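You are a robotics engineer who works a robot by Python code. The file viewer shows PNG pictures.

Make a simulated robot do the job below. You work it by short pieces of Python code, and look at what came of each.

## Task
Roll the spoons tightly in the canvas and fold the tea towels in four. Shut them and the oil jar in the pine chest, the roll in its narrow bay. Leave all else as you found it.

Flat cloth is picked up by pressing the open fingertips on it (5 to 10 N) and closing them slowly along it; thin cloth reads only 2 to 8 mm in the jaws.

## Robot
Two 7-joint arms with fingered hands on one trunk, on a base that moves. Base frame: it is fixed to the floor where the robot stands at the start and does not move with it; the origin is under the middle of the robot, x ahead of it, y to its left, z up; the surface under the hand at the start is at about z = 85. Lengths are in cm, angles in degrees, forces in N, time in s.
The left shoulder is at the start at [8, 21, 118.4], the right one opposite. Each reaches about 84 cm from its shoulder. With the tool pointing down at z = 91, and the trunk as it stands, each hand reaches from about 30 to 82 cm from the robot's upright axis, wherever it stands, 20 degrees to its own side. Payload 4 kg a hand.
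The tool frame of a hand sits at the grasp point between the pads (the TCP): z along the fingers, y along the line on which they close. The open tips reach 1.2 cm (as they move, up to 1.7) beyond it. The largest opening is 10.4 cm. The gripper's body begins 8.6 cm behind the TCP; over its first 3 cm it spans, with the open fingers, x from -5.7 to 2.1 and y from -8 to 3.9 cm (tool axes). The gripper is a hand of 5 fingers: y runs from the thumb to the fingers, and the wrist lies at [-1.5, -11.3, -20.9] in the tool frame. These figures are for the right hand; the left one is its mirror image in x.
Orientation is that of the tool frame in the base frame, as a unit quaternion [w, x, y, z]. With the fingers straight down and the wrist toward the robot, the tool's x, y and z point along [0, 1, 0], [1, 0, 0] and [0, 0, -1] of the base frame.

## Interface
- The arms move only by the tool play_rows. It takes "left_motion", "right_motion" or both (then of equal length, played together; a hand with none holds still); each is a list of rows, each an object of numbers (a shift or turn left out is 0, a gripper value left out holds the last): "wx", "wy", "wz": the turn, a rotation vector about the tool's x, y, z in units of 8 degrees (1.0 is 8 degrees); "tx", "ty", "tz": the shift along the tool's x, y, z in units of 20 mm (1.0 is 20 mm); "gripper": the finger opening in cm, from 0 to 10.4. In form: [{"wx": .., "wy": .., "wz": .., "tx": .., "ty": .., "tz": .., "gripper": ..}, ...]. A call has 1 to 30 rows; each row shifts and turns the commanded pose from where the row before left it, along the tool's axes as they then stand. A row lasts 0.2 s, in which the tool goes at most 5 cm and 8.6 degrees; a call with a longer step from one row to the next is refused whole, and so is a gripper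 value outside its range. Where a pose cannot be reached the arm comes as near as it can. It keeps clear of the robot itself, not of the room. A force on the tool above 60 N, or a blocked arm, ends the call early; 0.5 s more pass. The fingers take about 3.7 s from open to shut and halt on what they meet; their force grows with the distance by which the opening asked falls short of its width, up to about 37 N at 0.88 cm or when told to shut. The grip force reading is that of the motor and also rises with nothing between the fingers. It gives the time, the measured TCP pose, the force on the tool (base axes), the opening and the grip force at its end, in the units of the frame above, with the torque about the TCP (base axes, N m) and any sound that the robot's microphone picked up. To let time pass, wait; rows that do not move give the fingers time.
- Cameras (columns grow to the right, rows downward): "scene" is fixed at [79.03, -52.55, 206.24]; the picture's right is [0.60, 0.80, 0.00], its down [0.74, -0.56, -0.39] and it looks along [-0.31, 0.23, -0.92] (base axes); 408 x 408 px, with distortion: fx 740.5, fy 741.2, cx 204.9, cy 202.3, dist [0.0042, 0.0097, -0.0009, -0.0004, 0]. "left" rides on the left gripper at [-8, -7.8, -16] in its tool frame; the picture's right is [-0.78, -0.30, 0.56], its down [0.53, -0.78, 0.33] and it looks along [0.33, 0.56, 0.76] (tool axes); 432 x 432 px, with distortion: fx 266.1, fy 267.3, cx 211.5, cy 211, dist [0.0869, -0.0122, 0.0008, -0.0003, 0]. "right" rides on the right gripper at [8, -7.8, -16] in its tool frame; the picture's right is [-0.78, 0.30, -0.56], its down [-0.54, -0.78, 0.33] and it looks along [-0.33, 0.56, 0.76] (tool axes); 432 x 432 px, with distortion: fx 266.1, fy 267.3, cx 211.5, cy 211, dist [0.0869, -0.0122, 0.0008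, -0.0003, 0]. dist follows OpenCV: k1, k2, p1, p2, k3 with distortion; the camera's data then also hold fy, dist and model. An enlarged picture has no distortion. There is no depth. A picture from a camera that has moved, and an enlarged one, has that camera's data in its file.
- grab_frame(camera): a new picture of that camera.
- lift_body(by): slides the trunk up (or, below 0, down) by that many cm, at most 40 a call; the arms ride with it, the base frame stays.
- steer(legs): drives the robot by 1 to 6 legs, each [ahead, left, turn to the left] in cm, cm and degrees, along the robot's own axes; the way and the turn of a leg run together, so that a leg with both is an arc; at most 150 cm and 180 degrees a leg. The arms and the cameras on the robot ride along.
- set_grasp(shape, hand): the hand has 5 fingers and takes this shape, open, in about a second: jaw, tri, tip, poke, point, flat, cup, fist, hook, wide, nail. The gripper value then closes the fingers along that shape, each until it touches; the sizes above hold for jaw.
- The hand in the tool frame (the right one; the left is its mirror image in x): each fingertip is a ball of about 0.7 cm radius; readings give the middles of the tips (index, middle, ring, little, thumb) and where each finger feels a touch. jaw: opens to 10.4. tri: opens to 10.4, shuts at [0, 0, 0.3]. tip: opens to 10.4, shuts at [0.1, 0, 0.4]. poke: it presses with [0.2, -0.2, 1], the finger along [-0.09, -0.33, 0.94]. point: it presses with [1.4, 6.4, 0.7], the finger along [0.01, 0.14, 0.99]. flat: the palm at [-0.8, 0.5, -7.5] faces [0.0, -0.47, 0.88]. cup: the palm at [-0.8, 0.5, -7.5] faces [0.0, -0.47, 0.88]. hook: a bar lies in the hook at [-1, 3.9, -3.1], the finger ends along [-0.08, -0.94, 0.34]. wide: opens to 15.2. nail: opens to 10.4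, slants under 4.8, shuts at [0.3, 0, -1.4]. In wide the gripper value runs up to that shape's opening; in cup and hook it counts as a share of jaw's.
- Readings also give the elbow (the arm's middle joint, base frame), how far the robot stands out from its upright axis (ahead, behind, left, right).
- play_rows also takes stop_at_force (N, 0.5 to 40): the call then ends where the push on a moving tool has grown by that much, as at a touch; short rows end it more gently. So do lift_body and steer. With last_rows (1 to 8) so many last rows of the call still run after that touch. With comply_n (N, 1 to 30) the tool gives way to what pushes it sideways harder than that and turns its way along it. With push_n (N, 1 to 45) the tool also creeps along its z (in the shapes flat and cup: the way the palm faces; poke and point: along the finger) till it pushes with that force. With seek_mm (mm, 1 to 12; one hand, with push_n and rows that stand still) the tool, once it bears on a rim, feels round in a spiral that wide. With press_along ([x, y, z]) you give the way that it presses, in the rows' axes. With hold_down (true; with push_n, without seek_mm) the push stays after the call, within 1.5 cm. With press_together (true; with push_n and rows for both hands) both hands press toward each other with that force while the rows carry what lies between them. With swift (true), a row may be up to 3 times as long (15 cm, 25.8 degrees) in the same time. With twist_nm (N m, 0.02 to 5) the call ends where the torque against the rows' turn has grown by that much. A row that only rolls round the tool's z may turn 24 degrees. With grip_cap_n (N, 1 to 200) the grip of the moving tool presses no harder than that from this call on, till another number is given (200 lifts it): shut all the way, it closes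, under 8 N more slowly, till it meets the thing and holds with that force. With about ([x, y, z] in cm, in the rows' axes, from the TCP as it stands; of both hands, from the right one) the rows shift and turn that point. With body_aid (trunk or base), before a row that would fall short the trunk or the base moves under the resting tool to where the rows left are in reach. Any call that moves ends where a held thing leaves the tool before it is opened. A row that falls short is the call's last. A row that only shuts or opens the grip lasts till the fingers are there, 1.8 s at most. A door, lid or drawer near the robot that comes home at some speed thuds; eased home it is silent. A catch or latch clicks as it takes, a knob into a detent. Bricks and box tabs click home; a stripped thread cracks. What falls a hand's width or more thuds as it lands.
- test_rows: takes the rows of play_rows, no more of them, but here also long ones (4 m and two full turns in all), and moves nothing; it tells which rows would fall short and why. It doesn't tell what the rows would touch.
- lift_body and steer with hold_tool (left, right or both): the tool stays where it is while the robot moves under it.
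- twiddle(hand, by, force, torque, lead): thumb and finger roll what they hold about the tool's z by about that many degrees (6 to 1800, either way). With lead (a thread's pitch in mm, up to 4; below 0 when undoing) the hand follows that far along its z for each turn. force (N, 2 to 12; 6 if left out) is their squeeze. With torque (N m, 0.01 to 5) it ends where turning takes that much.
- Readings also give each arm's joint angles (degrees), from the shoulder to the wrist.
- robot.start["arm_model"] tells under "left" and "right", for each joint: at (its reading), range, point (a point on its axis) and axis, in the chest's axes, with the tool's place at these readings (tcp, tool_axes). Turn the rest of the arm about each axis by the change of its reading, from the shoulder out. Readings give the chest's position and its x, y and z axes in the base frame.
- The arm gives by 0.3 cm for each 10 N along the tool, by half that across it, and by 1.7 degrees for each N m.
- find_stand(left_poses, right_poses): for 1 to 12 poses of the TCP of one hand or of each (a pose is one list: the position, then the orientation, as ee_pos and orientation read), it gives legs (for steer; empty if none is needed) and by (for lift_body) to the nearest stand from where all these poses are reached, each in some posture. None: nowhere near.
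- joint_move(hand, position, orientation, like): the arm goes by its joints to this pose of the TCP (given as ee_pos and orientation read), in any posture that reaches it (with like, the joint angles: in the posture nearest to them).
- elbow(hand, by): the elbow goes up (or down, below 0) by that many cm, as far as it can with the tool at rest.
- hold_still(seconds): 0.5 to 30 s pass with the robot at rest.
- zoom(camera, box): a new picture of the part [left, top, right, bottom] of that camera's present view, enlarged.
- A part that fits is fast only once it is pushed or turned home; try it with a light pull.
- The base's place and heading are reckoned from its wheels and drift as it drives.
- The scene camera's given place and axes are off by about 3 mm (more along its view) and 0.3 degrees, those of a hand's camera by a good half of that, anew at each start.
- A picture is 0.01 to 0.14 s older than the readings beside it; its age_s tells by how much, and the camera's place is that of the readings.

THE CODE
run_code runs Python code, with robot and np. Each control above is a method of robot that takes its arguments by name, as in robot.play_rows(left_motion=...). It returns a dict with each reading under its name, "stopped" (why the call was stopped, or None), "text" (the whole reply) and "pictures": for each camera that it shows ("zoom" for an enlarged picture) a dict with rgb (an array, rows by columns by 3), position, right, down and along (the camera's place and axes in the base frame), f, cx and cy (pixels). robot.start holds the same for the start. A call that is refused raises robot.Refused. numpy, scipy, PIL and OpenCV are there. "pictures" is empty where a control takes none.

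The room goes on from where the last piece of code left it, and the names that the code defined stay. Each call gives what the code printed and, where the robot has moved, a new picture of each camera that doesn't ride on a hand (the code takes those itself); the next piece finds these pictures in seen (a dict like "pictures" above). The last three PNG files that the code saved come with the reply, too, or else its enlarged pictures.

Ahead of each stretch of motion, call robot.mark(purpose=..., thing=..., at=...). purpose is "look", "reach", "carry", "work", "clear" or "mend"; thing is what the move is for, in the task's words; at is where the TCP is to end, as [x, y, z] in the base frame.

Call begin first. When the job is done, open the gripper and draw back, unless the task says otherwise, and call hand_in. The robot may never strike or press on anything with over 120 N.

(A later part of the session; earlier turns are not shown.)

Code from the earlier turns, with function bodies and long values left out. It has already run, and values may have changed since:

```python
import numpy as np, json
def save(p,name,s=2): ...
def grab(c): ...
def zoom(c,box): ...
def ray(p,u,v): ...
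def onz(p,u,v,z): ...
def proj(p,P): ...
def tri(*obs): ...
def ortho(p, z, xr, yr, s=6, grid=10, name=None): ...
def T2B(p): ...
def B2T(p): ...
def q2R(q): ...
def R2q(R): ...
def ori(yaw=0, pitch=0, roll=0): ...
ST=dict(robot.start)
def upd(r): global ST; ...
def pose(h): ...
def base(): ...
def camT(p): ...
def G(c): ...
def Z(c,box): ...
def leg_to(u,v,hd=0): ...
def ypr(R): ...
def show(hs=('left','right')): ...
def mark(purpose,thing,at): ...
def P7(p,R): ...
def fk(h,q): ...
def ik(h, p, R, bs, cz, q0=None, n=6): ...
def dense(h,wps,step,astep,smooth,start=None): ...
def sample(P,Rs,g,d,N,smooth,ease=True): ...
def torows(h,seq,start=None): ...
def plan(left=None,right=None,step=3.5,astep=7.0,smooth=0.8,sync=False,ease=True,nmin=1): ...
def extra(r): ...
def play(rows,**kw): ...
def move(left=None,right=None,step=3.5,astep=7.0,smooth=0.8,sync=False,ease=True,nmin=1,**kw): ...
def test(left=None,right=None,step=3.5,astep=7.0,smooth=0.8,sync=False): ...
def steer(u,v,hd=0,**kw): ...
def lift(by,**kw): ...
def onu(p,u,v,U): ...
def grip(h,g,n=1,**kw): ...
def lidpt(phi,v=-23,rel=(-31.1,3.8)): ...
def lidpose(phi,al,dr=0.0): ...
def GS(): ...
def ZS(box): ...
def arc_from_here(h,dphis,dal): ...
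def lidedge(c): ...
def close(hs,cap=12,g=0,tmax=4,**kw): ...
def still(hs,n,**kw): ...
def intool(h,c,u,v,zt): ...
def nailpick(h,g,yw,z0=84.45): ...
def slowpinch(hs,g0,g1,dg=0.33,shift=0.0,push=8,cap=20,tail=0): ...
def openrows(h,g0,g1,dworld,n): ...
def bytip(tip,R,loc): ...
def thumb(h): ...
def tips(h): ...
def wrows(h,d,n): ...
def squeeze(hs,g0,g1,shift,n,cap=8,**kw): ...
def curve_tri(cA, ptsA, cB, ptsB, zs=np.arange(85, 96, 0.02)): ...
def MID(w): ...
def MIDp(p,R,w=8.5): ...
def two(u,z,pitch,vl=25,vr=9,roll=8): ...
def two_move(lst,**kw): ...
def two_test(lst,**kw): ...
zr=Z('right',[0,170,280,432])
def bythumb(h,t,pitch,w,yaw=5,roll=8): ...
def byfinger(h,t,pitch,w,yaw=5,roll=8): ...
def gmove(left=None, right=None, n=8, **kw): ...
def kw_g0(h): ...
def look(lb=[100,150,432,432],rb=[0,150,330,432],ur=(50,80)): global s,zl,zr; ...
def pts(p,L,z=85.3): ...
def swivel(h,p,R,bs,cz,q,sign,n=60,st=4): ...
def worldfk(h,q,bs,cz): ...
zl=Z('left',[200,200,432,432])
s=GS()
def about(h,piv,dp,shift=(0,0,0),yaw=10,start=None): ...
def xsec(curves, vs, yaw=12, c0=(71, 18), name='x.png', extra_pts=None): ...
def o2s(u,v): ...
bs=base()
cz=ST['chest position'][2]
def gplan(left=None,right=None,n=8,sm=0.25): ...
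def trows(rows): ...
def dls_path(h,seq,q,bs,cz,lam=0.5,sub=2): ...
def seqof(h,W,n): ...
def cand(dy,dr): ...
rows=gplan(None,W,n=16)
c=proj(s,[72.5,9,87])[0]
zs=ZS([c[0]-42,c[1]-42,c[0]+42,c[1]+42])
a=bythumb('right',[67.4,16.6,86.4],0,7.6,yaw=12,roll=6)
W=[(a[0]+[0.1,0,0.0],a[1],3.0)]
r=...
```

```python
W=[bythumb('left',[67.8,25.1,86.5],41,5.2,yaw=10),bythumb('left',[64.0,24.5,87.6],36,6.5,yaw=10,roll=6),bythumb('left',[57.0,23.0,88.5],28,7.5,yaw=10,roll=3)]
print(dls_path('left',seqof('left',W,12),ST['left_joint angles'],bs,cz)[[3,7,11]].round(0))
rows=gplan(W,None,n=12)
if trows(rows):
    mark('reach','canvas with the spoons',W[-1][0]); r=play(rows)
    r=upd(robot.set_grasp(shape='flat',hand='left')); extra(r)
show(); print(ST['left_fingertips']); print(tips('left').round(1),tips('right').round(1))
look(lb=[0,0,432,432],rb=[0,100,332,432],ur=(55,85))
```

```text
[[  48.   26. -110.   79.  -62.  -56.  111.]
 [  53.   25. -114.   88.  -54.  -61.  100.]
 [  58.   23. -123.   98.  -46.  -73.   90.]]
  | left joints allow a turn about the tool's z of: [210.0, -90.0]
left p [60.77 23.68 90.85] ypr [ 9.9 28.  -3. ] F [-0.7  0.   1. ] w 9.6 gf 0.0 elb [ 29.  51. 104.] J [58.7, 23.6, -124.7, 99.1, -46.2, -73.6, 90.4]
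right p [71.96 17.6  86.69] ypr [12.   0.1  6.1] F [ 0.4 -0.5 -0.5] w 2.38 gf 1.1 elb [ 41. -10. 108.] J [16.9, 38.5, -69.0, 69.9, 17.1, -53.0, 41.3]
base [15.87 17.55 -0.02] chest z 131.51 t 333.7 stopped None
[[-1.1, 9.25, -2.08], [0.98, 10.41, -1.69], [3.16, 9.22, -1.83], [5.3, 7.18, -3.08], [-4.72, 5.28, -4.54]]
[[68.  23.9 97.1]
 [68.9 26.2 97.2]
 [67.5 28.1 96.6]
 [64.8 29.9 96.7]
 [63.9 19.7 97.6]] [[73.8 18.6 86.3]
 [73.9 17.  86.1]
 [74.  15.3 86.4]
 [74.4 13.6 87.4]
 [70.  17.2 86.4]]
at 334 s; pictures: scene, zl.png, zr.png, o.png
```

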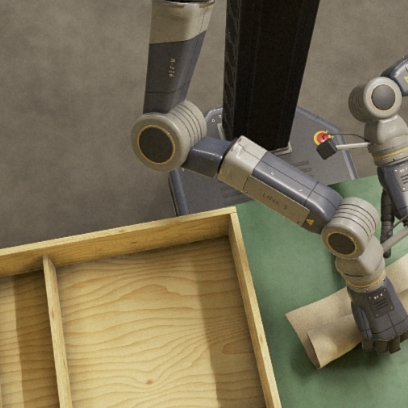

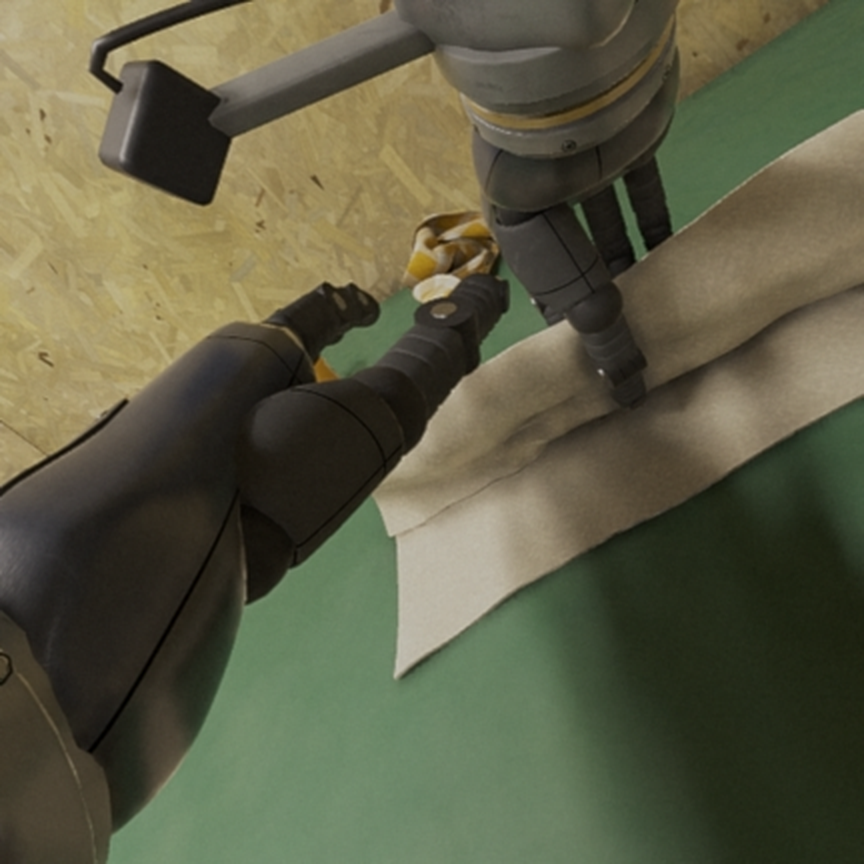

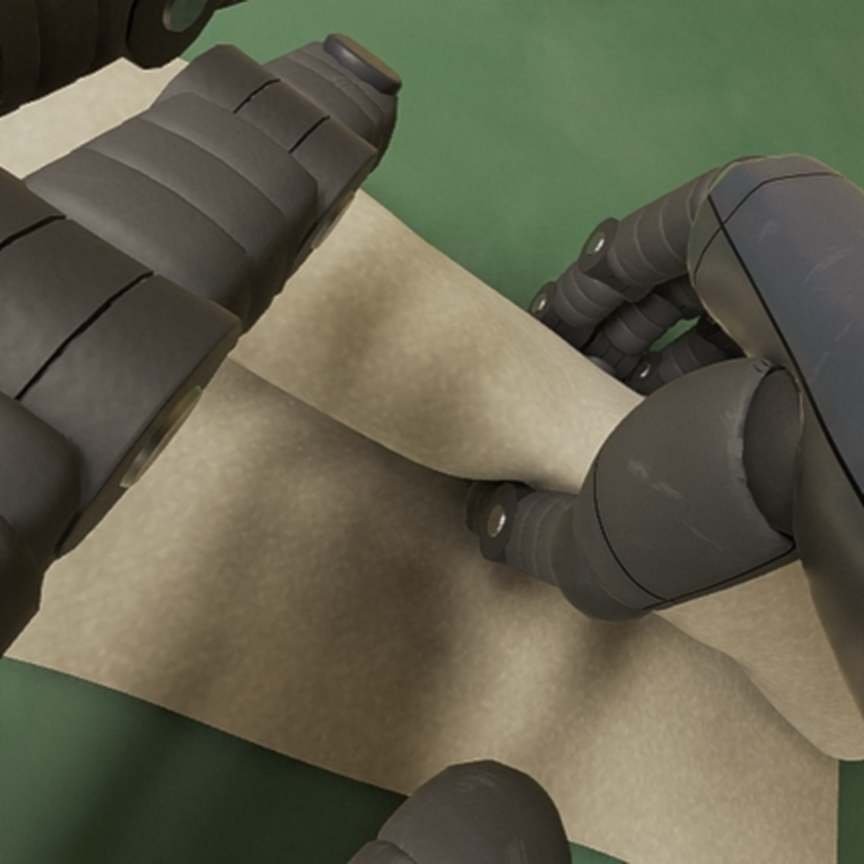

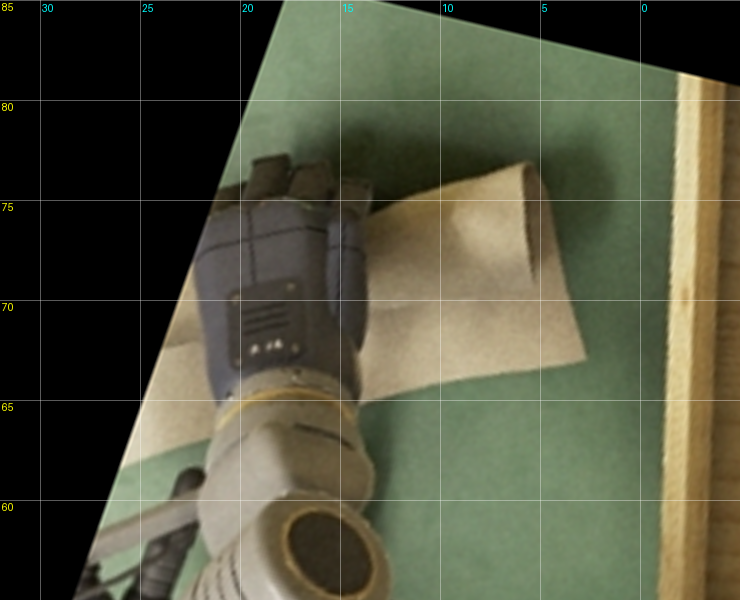

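```python
mid=np.array(ST['left_fingertips'][1])
def bymid(t,yaw,pitch,roll):
    R=ori(yaw,pitch,roll); return (np.array(t,float)-R@mid,R)
W=[bymid([66.2,24.5,91.5],8,23,0),bymid([65.5,19.5,88.0],7,18,2),bymid([65.9,17.8,86.45],7,18,2)]
print(dls_path('left',seqof('left',W,12),ST['left_joint angles'],bs,cz)[[3,7,11]].round(0))
rows=plan(W,None,step=2.0,astep=5)
if trows(rows):
    mark('reach','canvas with the spoons',W[-1][0]); r=play(rows)
    mark('work','canvas with the spoons',W[-1][0]); r=still('left',4,push_n=9,hold_down=True)
show(); print(tips('left').round(1),tips('right').round(1))
look(lb=[100,50,432,382],rb=[0,100,332,432],ur=(55,85))
```

```text
[[  57.   20. -127.   93.  -45.  -74.   92.]
 [  52.    4. -112.   84.  -52.  -68.   81.]
 [  57.   -6. -107.   78.  -61.  -60.   79.]]
  | left joints allow a turn about the tool's z of: [110.0, -90.0]
  | left joints allow a turn about the tool's z of: [110.0, -100.0]
left p [56.54 15.72 80.53] ypr [ 7.2 18.1  1.9] F [-1.1 -0.3  2. ] w 9.6 gf 0.1 elb [ 21.  38. 102.] J [54.0, -5.3, -106.0, 75.9, -62.2, -60.1, 82.6]
right p [71.92 17.53 86.72] ypr [12.1 -0.2  5.8] F [-0.9 -0.7  0.2] w 2.38 gf 0.2 elb [ 41. -10. 108.] J [16.6, 38.8, -69.0, 69.8, 17.2, -53.5, 41.3]
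base [15.87 17.55 -0.02] chest z 131.51 t 337.3 stopped None
[[64.9 15.4 85.8]
 [65.9 17.9 85.8]
 [64.5 19.9 86. ]
 [61.8 21.8 86.5]
 [60.9 12.  86.6]] [[73.7 18.5 86.3]
 [73.9 16.9 86.2]
 [73.9 15.2 86.5]
 [74.4 13.6 87.5]
 [69.9 17.1 86.5]]
at 337 s; pictures: scene, zl.png, zr.png, o.png
```

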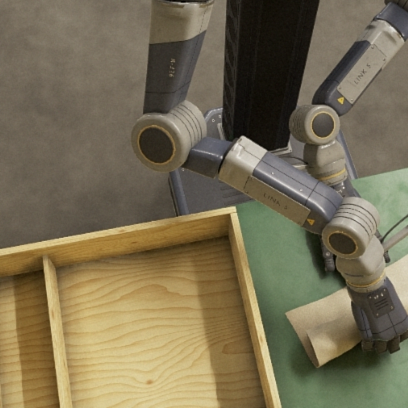

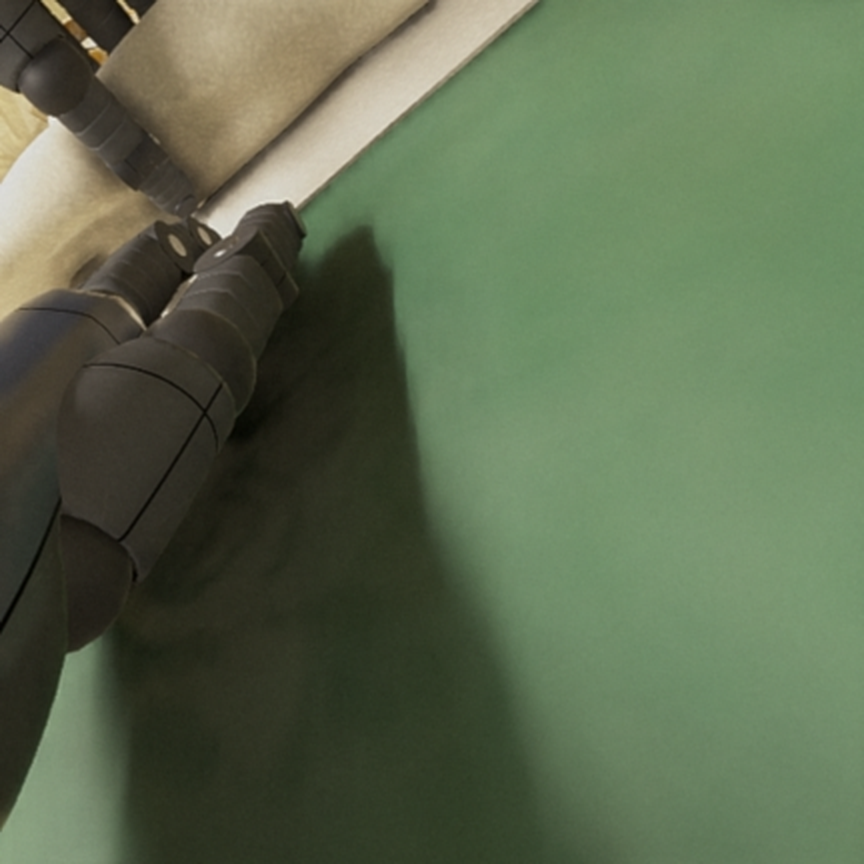

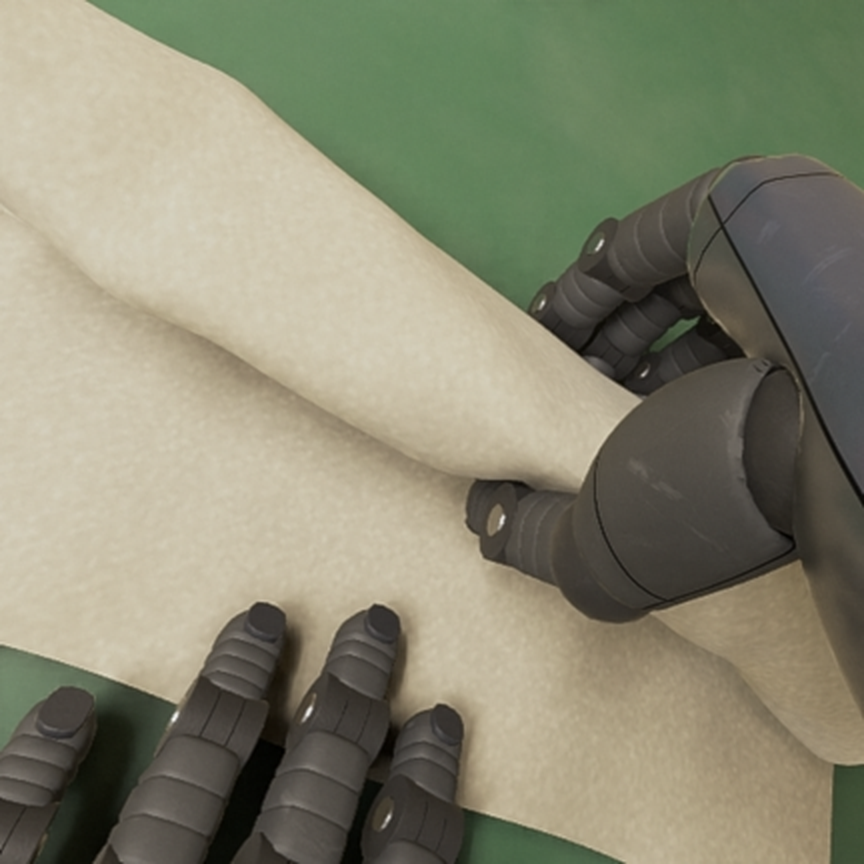

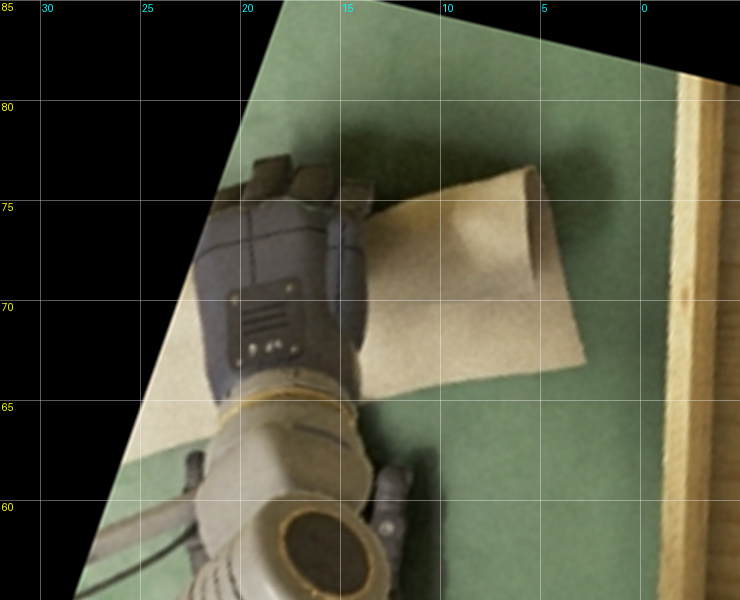

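```python
r=still('left',5,push_n=9,hold_down=True); show(['left'])
d=np.array([np.cos(np.radians(12)),np.sin(np.radians(12)),0])
W=[about('right',thumb('right'),4,d*0.8+[0,0,-0.05],yaw=12),about('right',thumb('right'),7,d*2.2+[0,0,-0.05],yaw=12)]
mark('work','canvas with the spoons',W[-1][0])
r=move(right=W,step=0.4,stop_at_force=8)
show(); print(tips('left').round(1),tips('right').round(1))
look(lb=[0,0,332,332],rb=[0,100,332,432],ur=(55,85))
```

```text
| left joints allow a turn about the tool's z of: [110.0, -100.0]
left p [56.47 15.69 80.18] ypr [ 7.1 18.9  1.9] F [ 1.6 -0.3  8.4] w 0.0 gf 0.0 elb [ 21.  38. 102.] J [53.7, -5.3, -106.1, 74.7, -63.8, -59.8, 84.6]
base [15.87 17.55 -0.02] chest z 131.51 t 338.8 stopped None
  | right joints allow a turn about the tool's z of: [100.0, -100.0]
left p [56.52 15.67 80.31] ypr [ 7.2 19.4  1.8] F [1.5 0.3 9.5] w 9.6 gf 0.0 elb [ 21.  38. 102.] J [53.6, -5.3, -106.1, 74.7, -64.2, -59.9, 84.9]
right p [73.98 17.99 86.9 ] ypr [11.8  6.7  6.2] F [-1.9  0.7  0.3] w 2.37 gf 1.1 elb [ 40. -10. 107.] J [16.5, 37.2, -68.4, 68.2, 10.6, -46.0, 44.0]
base [15.87 17.55 -0.02] chest z 131.51 t 340.6 stopped None
[[64.9 15.5 85.8]
 [65.6 17.9 85.8]
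 [64.4 19.9 85.9]
 [61.7 21.8 86.4]
 [60.8 11.9 86.5]] [[75.8 19.  86.8]
 [76.  17.4 86.6]
 [76.  15.6 86.7]
 [76.4 14.  87.8]
 [72.  17.6 86.4]]
at 341 s; pictures: scene, zl.png, zr.png, o.png
```

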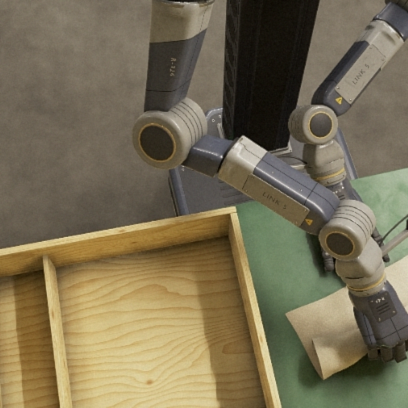

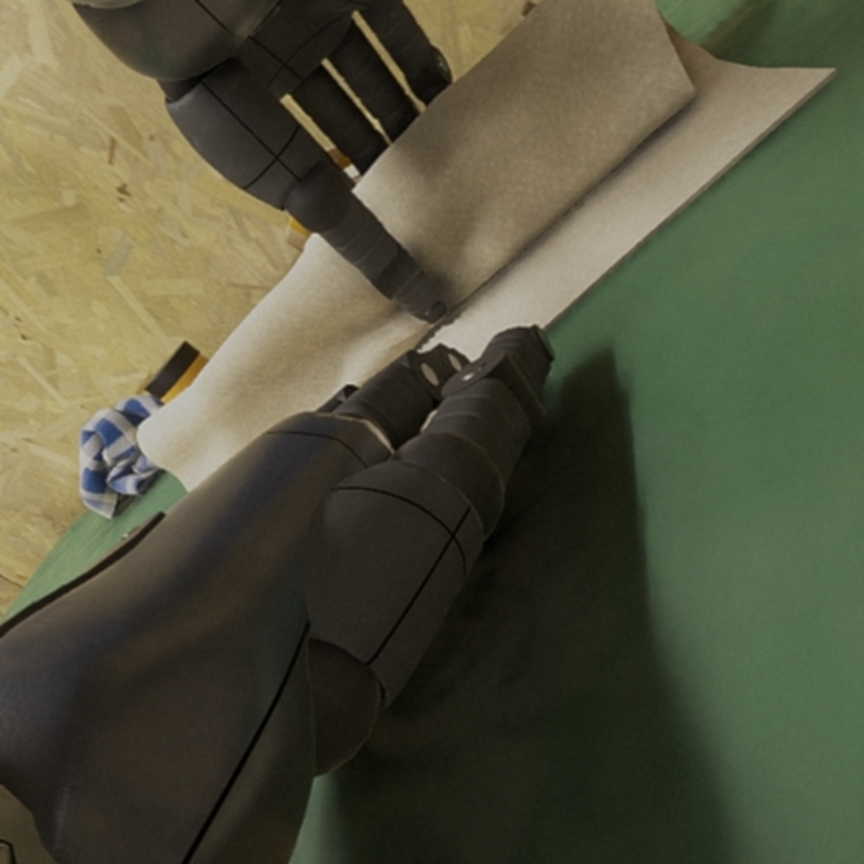

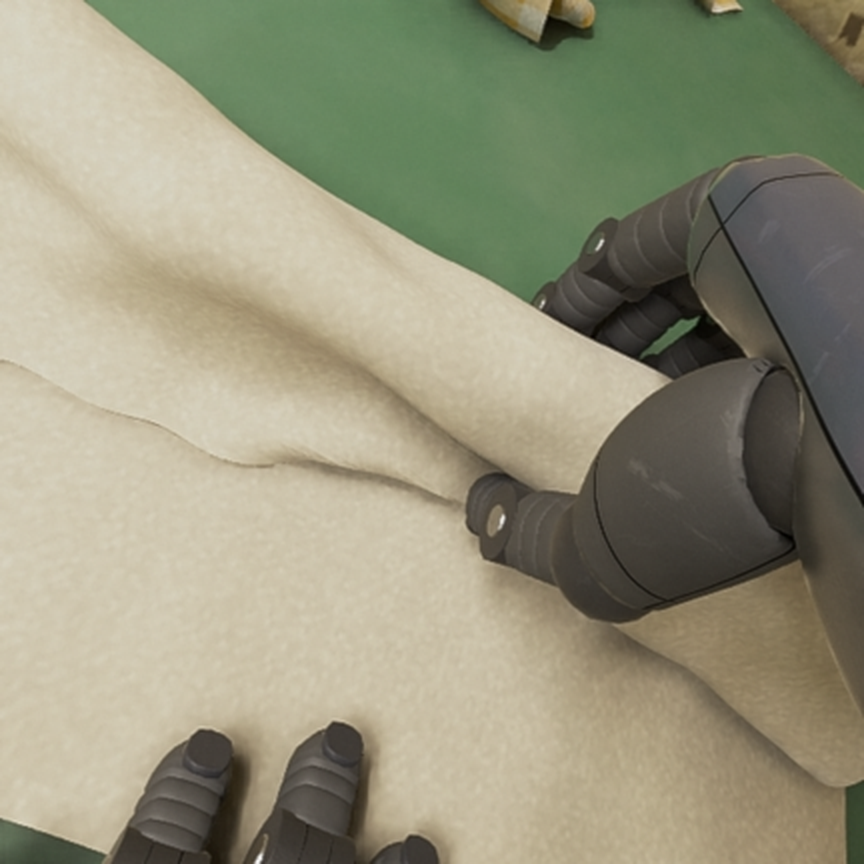

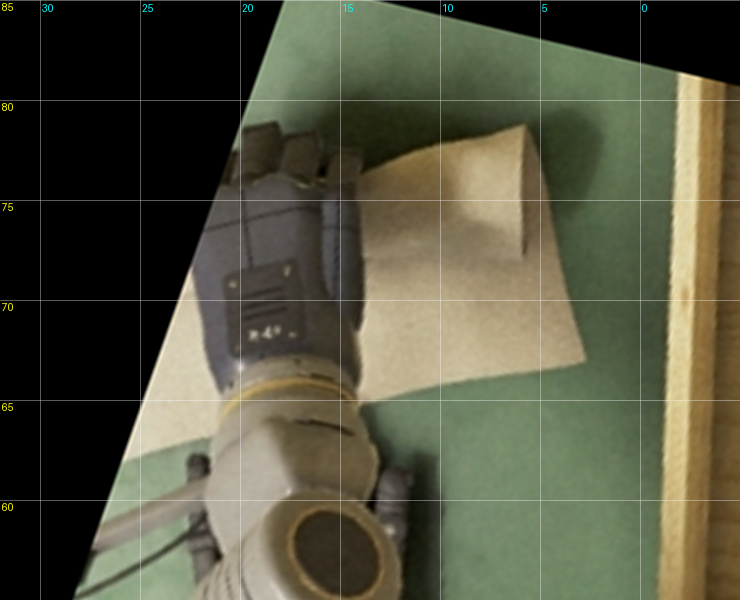

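```python
s=GS(); c=proj(s,[73.5,7,87])[0]; zs=ZS([c[0]-50,c[1]-50,c[0]+50,c[1]+50]); save(zs,'o.png',1 if zs['rgb'].shape[0]>600 else 2)
l=G('left'); save(l,'l.png'); r=G('right'); save(r,'r.png')
print(zs['rgb'].shape)
```

```text
(408, 408, 3)
at 341 s; pictures: o.png, l.png, r.png
```

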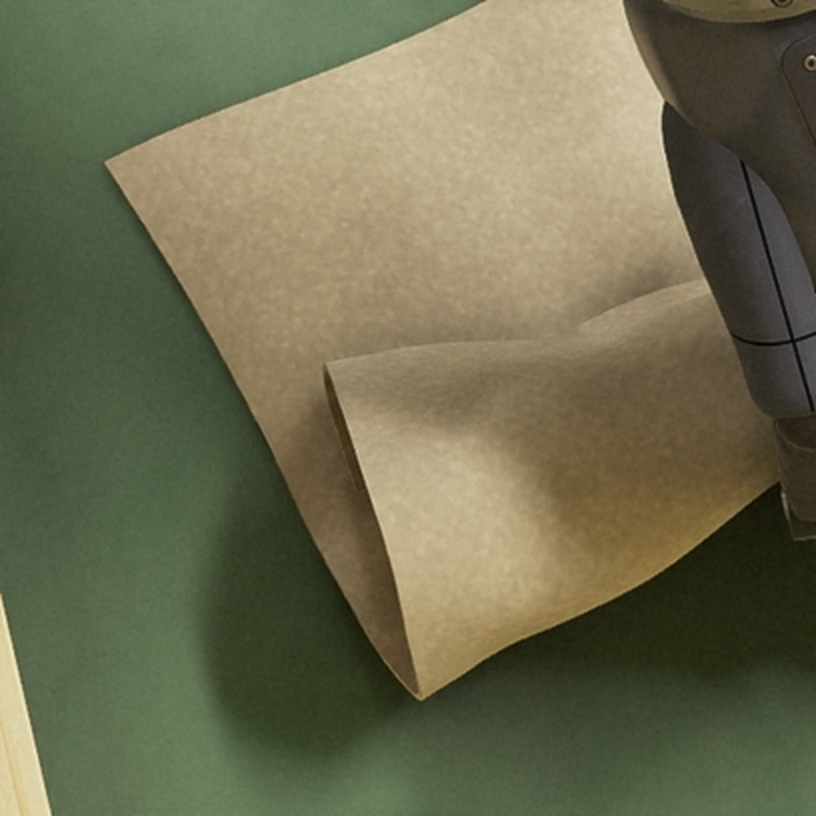

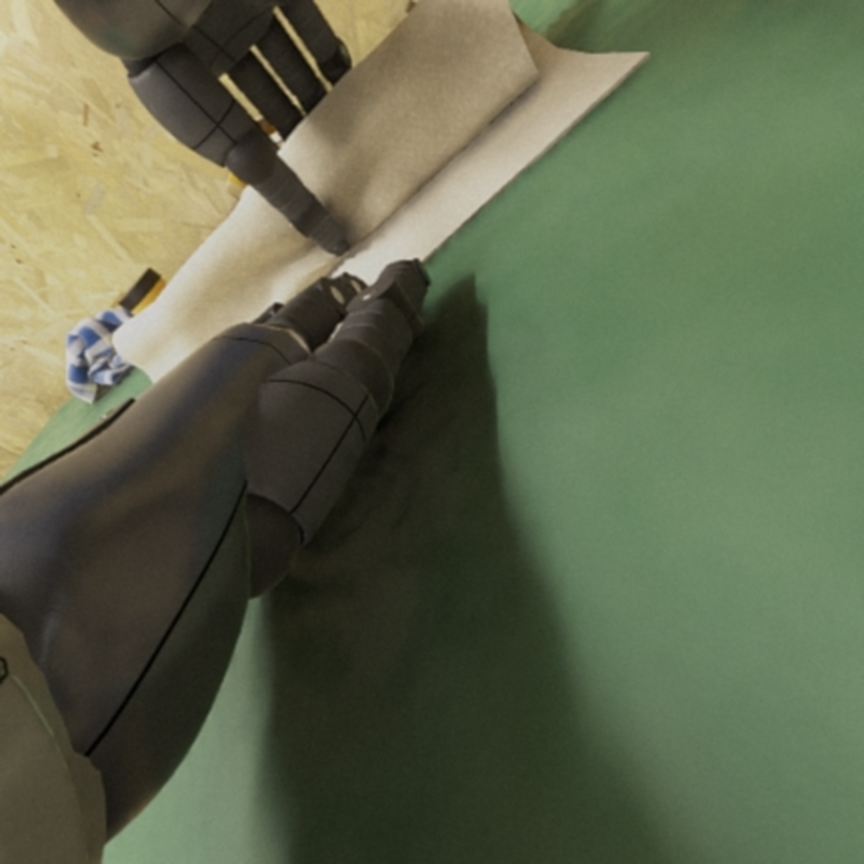

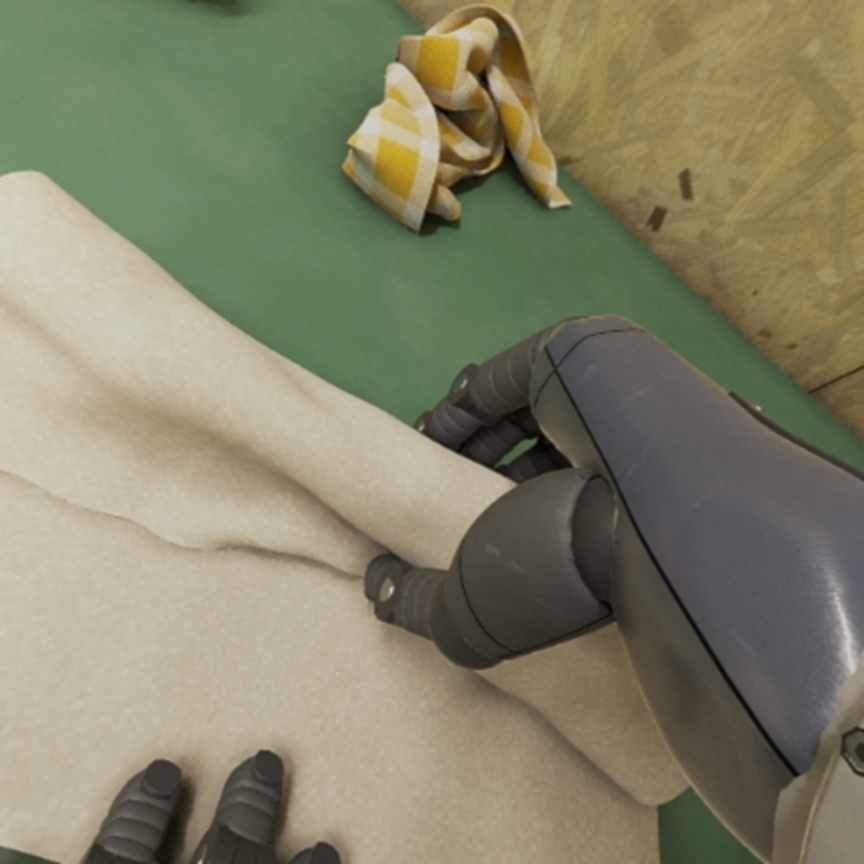

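```python
mark('work','canvas with the spoons',pose('right')[0])
r=close('right',10,g=1.3,tmax=3)
show(); print(tips('right').round(1))
look(lb=[0,0,332,332],rb=[0,70,362,432],ur=(55,85))
```

```text
| right joints allow a turn about the tool's z of: [100.0, -100.0]
left p [56.6  15.73 80.28] ypr [ 7.2 19.2  1.9] F [1.4 0.2 9.6] w 0.0 gf 0.1 elb [ 21.  38. 102.] J [53.8, -5.3, -106.1, 74.6, -64.2, -59.7, 84.7]
right p [73.99 17.98 86.88] ypr [12.   6.7  6.2] F [-2.   0.5 -0.4] w 2.1 gf 9.4 elb [ 40. -10. 107.] J [16.5, 37.2, -68.5, 68.2, 10.6, -46.0, 44.0]
base [15.87 17.55 -0.02] chest z 131.51 t 342.2 stopped None
[[75.5 18.9 86.9]
 [75.8 17.2 86.7]
 [75.9 15.7 86.7]
 [76.3 14.  87.8]
 [72.7 17.9 86.6]]
at 342 s; pictures: scene, zl.png, zr.png, o.png
```

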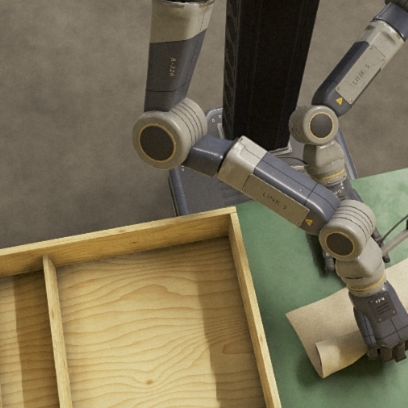

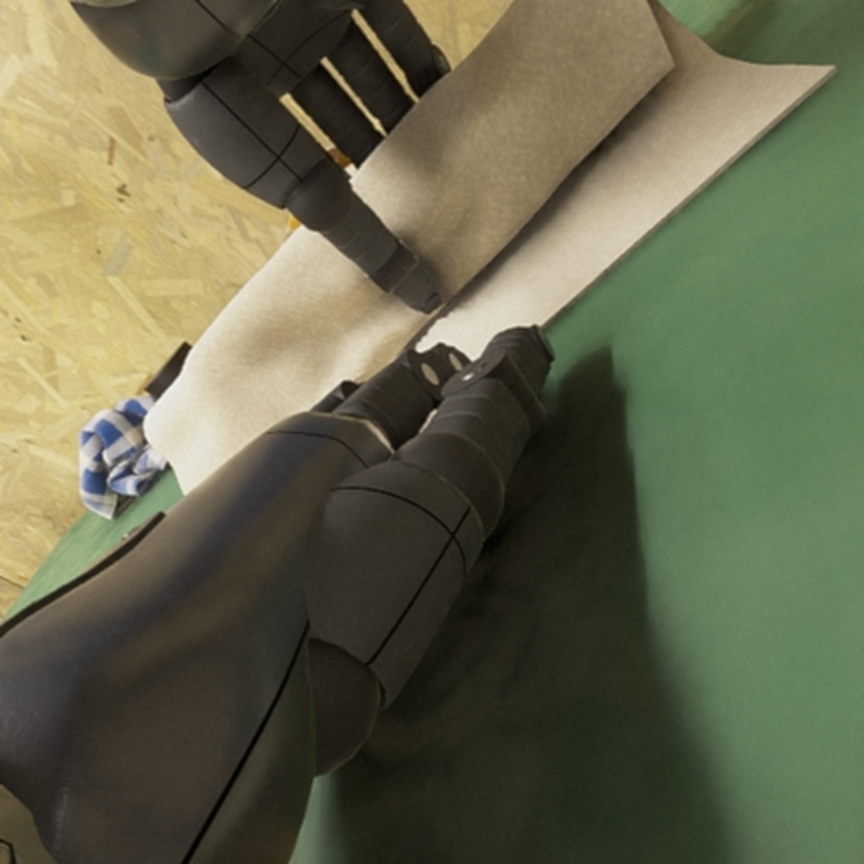

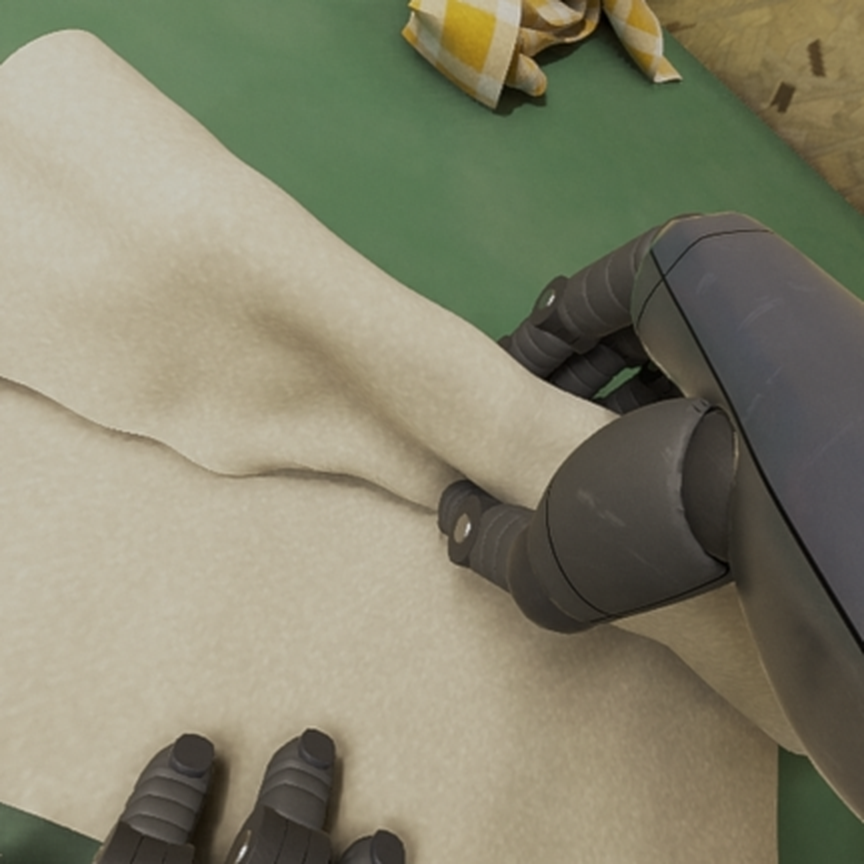

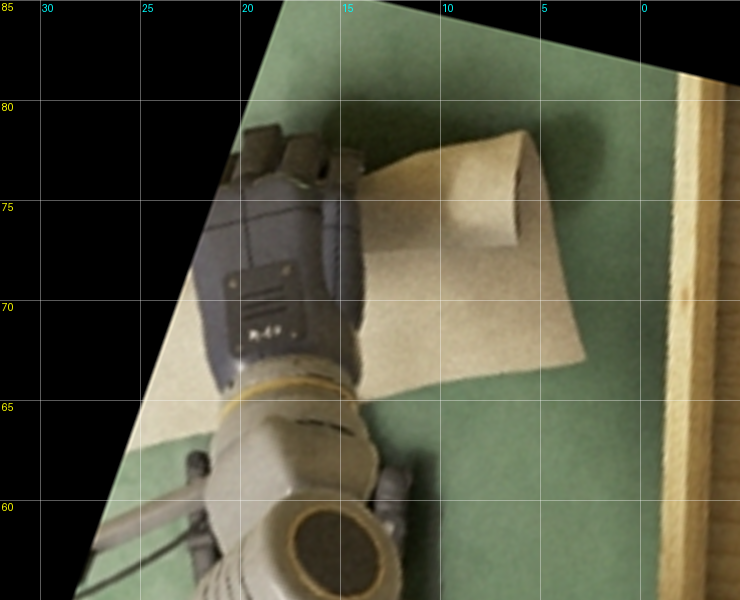

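```python
p,R=pose('right'); d=np.array([np.cos(np.radians(14)),np.sin(np.radians(14)),0])
W=[(p+d*0.5+[0,0,0.02],ori(13,8,6),2.4),(p+d*1.4+[0,0,0.05],ori(15,9,6),2.4),(p+d*2.3+[0,0,0.08],ori(16,10,6),2.4)]
mark('work','canvas with the spoons',W[-1][0])
r=move(right=W,step=0.4,stop_at_force=8)
show(); print(tips('right').round(1))
look(lb=[0,0,332,332],rb=[0,70,362,432],ur=(55,85))
```

```text
| right joints allow a turn about the tool's z of: [100.0, -20.0]
left p [56.53 15.68 80.3 ] ypr [ 7.1 19.1  2. ] F [ 1.8 -0.3  8.8] w 9.6 gf 0.0 elb [ 21.  38. 102.] J [53.9, -5.4, -106.0, 74.7, -64.1, -59.6, 84.5]
right p [76.17 18.52 87.06] ypr [15.7 10.1  5.8] F [-2.  -0.7  1.2] w 2.57 gf 0.1 elb [ 41. -10. 108.] J [15.0, 39.6, -68.4, 63.5, 13.1, -39.0, 40.4]
base [15.87 17.55 -0.02] chest z 131.51 t 344.3 stopped None
[[77.9 19.5 87. ]
 [78.3 18.  87. ]
 [78.7 16.4 87.2]
 [79.3 14.8 88.3]
 [74.1 18.  86.4]]
at 344 s; pictures: scene, zl.png, zr.png, o.png
```

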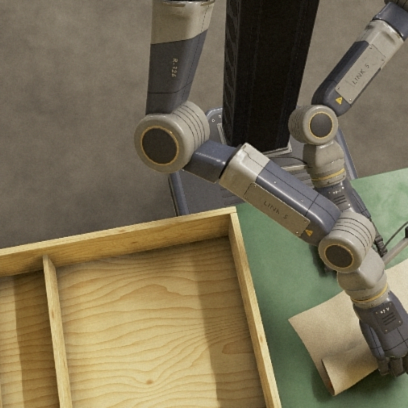

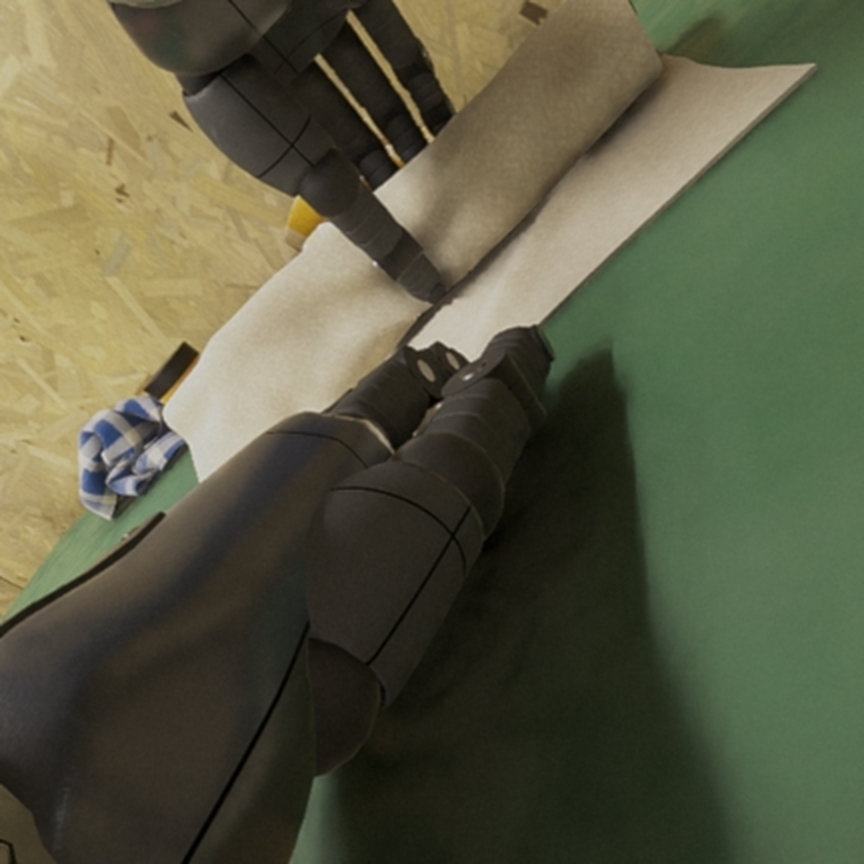

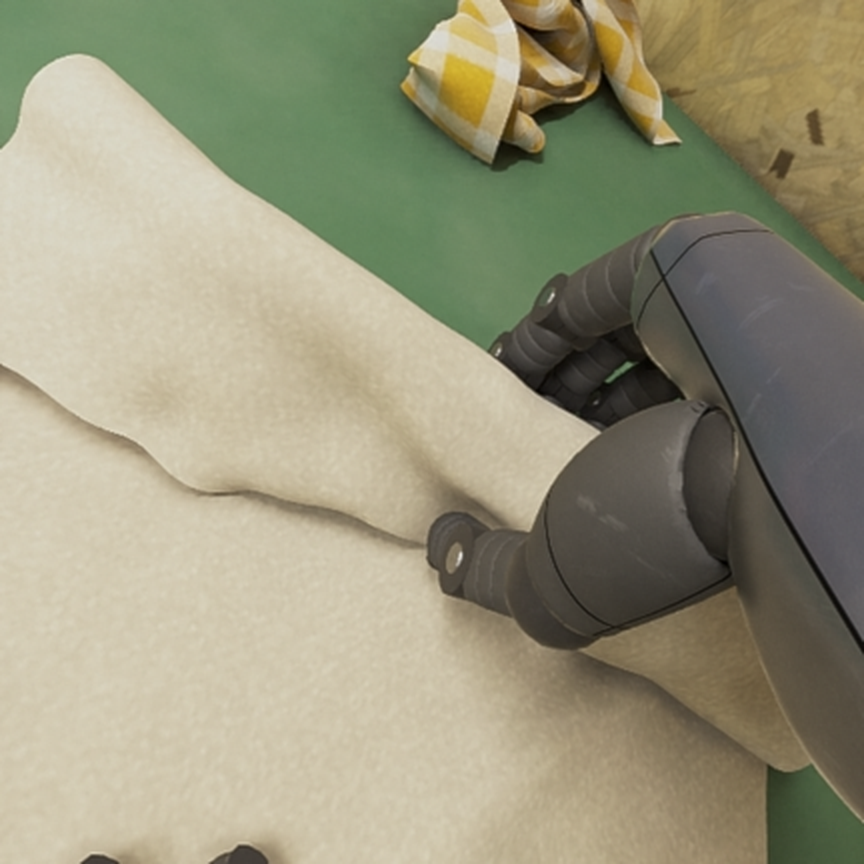

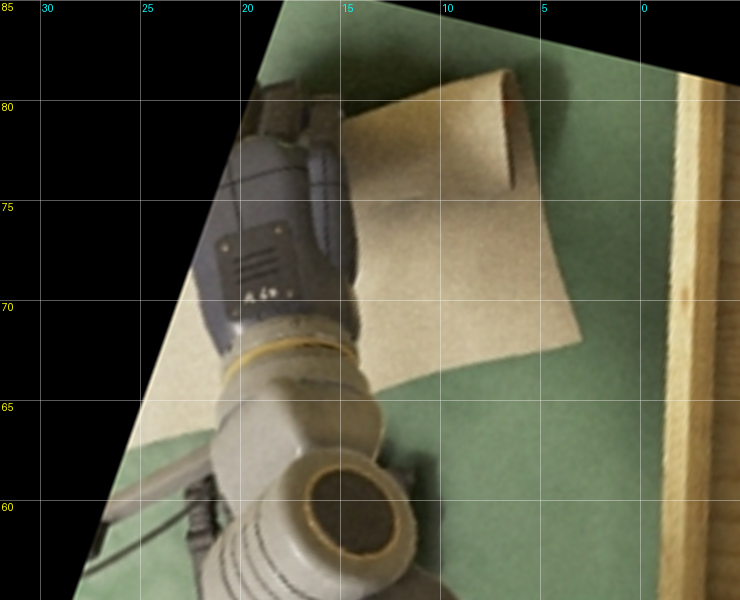

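```python
sp=dict(s); sp['nosc']=1
C=[(zl,[(163,412),(205,338),(260,290),(325,222)],'red'),(zl,[(375,190),(450,118),(510,62),(568,0)],'red'),(zl,[(450,290),(540,210),(585,155),(660,72)],'orange'),
   (zr,[(95,58),(160,115),(240,185),(350,260),(440,325),(500,365),(600,430)],'blue'),(zr,[(0,365),(85,420),(140,445),(200,491),(250,492),(330,512),(425,547)],'cyan'),(zr,[(580,652),(660,685),(775,768)],'cyan'),
   (sp,[o2s(79.0,15),o2s(80.2,11),o2s(81.5,7)],'black'),(sp,[o2s(74.7,14),o2s(75.1,11),o2s(75.5,6.5)],'gray')]
xsec(C,[28,22,11],yaw=14,c0=(76,18))
pts(zr,[(0,365),(85,420),(200,491),(330,512),(425,547)],85.4)
s=GS(); c=proj(s,[77,8,87])[0]; zs=ZS([c[0]-45,c[1]-45,c[0]+45,c[1]+45]); save(zs,'o.png',2)
```

```text
(0, 365) [70.3 29.1 85.4]
(85, 420) [70.6 26.9 85.4]
(200, 491) [71.1 23.8 85.4]
(330, 512) [72.9 21.  85.4]
(425, 547) [74.  18.3 85.4]
Traceback (most recent call last):
  File "code130", line 7, in <module>
    s=GS(); c=proj(s,[77,8,87])[0]; zs=ZS([c[0]-45,c[1]-45,c[0]+45,c[1]+45]); save(zs,'o.png',2)
                                       ~~^^^^^^^^^^^^^^^^^^^^^^^^^^^^^^^^^^^
  File "code18", line 5, in ZS
    p=Z('scene',box); p['position']=p['position']+SC; return p
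  File "code5", line 28, in Z
    def Z(c,box): return camT(zoom(c,[int(round(b)) for b in box]))
                              ~~~~^^^^^^^^^^^^^^^^^^^^^^^^^^^^^^^^
  File "code2", line 6, in zoom
    return robot.zoom(camera=c,box=box)['pictures']['zoom']
           ~~~~~~~~~~^^^^^^^^^^^^^^^^^^
Refused: 409 is not a number from 0 to 408
at 344 s; pictures: x.png
```

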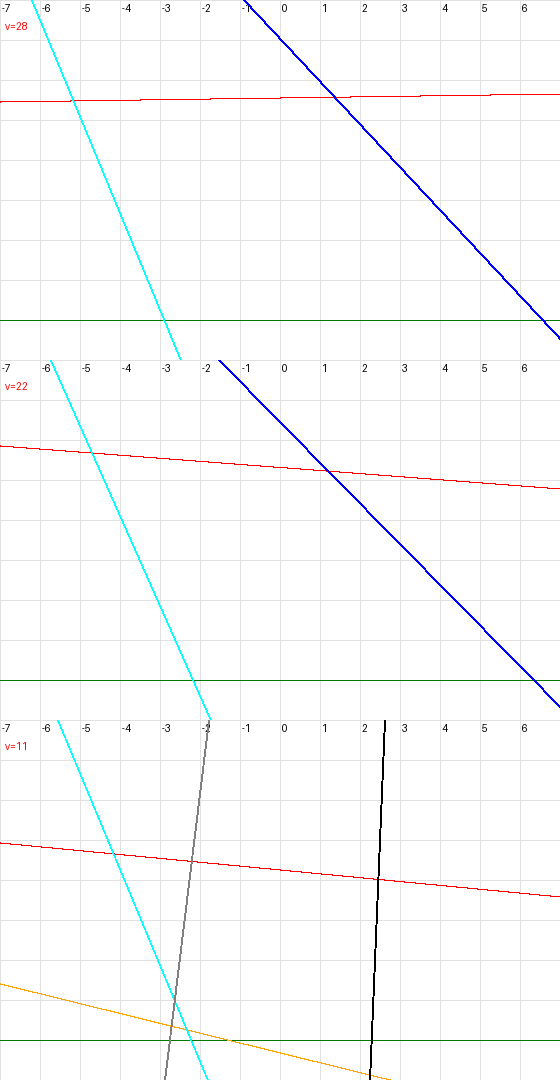

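```python
mark('work','canvas with the spoons',pose('right')[0])
r=close('right',14,g=1.0,tmax=3); show(['right'])
p,R=pose('right'); d=np.array([np.cos(np.radians(15)),np.sin(np.radians(15)),0])
W=[(p-d*0.3+[0,0,0.9],ori(15,14,6)),(p-d*0.9+[0,0,1.7],ori(15,24,6))]
mark('work','canvas with the spoons',W[-1][0])
r=move(right=W,step=0.6,astep=4,stop_at_force=10)
show(); print(tips('right').round(1))
look(lb=[0,0,332,332],rb=[0,70,362,432],ur=(55,85))
```

```text
| right_touch: [[0.76, 0.9, 0.46], -, -, -, [-0.02, -1.62, -1.06]] / right joints allow a turn about the tool's z of: [100.0, -20.0]
right p [76.12 18.52 87.1 ] ypr [15.8 10.   5.9] F [-3.9 -1.4  2.6] w 1.66 gf 14.1 elb [ 41. -10. 108.] J [15.1, 39.6, -68.5, 63.6, 13.4, -39.1, 40.2]
base [15.87 17.55 -0.02] chest z 131.51 t 346.1 stopped None
  | right_touch: [-, -, -, -, [0.25, -1.27, -0.79]] / right joints allow a turn about the tool's z of: [160.0, -150.0]
left p [56.61 15.74 80.31] ypr [ 7.1 19.1  2. ] F [3.6 0.2 9.6] w 0.0 gf 0.1 elb [ 21.  38. 102.] J [53.9, -5.3, -106.0, 74.8, -64.1, -59.7, 84.4]
right p [75.31 18.3  88.69] ypr [15.4 24.   5.8] F [-2.  -1.3 -1. ] w 1.54 gf 13.7 elb [ 35. -10. 104.] J [22.1, 27.6, -67.5, 71.7, -11.4, -28.9, 48.7]
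base [15.87 17.55 -0.02] chest z 131.48 t 347.9 stopped None
[[76.5 19.3 89. ]
 [76.7 17.6 88.8]
 [77.  15.9 88.7]
 [77.2 14.2 89.8]
 [74.1 18.3 88.1]]
at 348 s; pictures: scene, zl.png, zr.png, o.png
```

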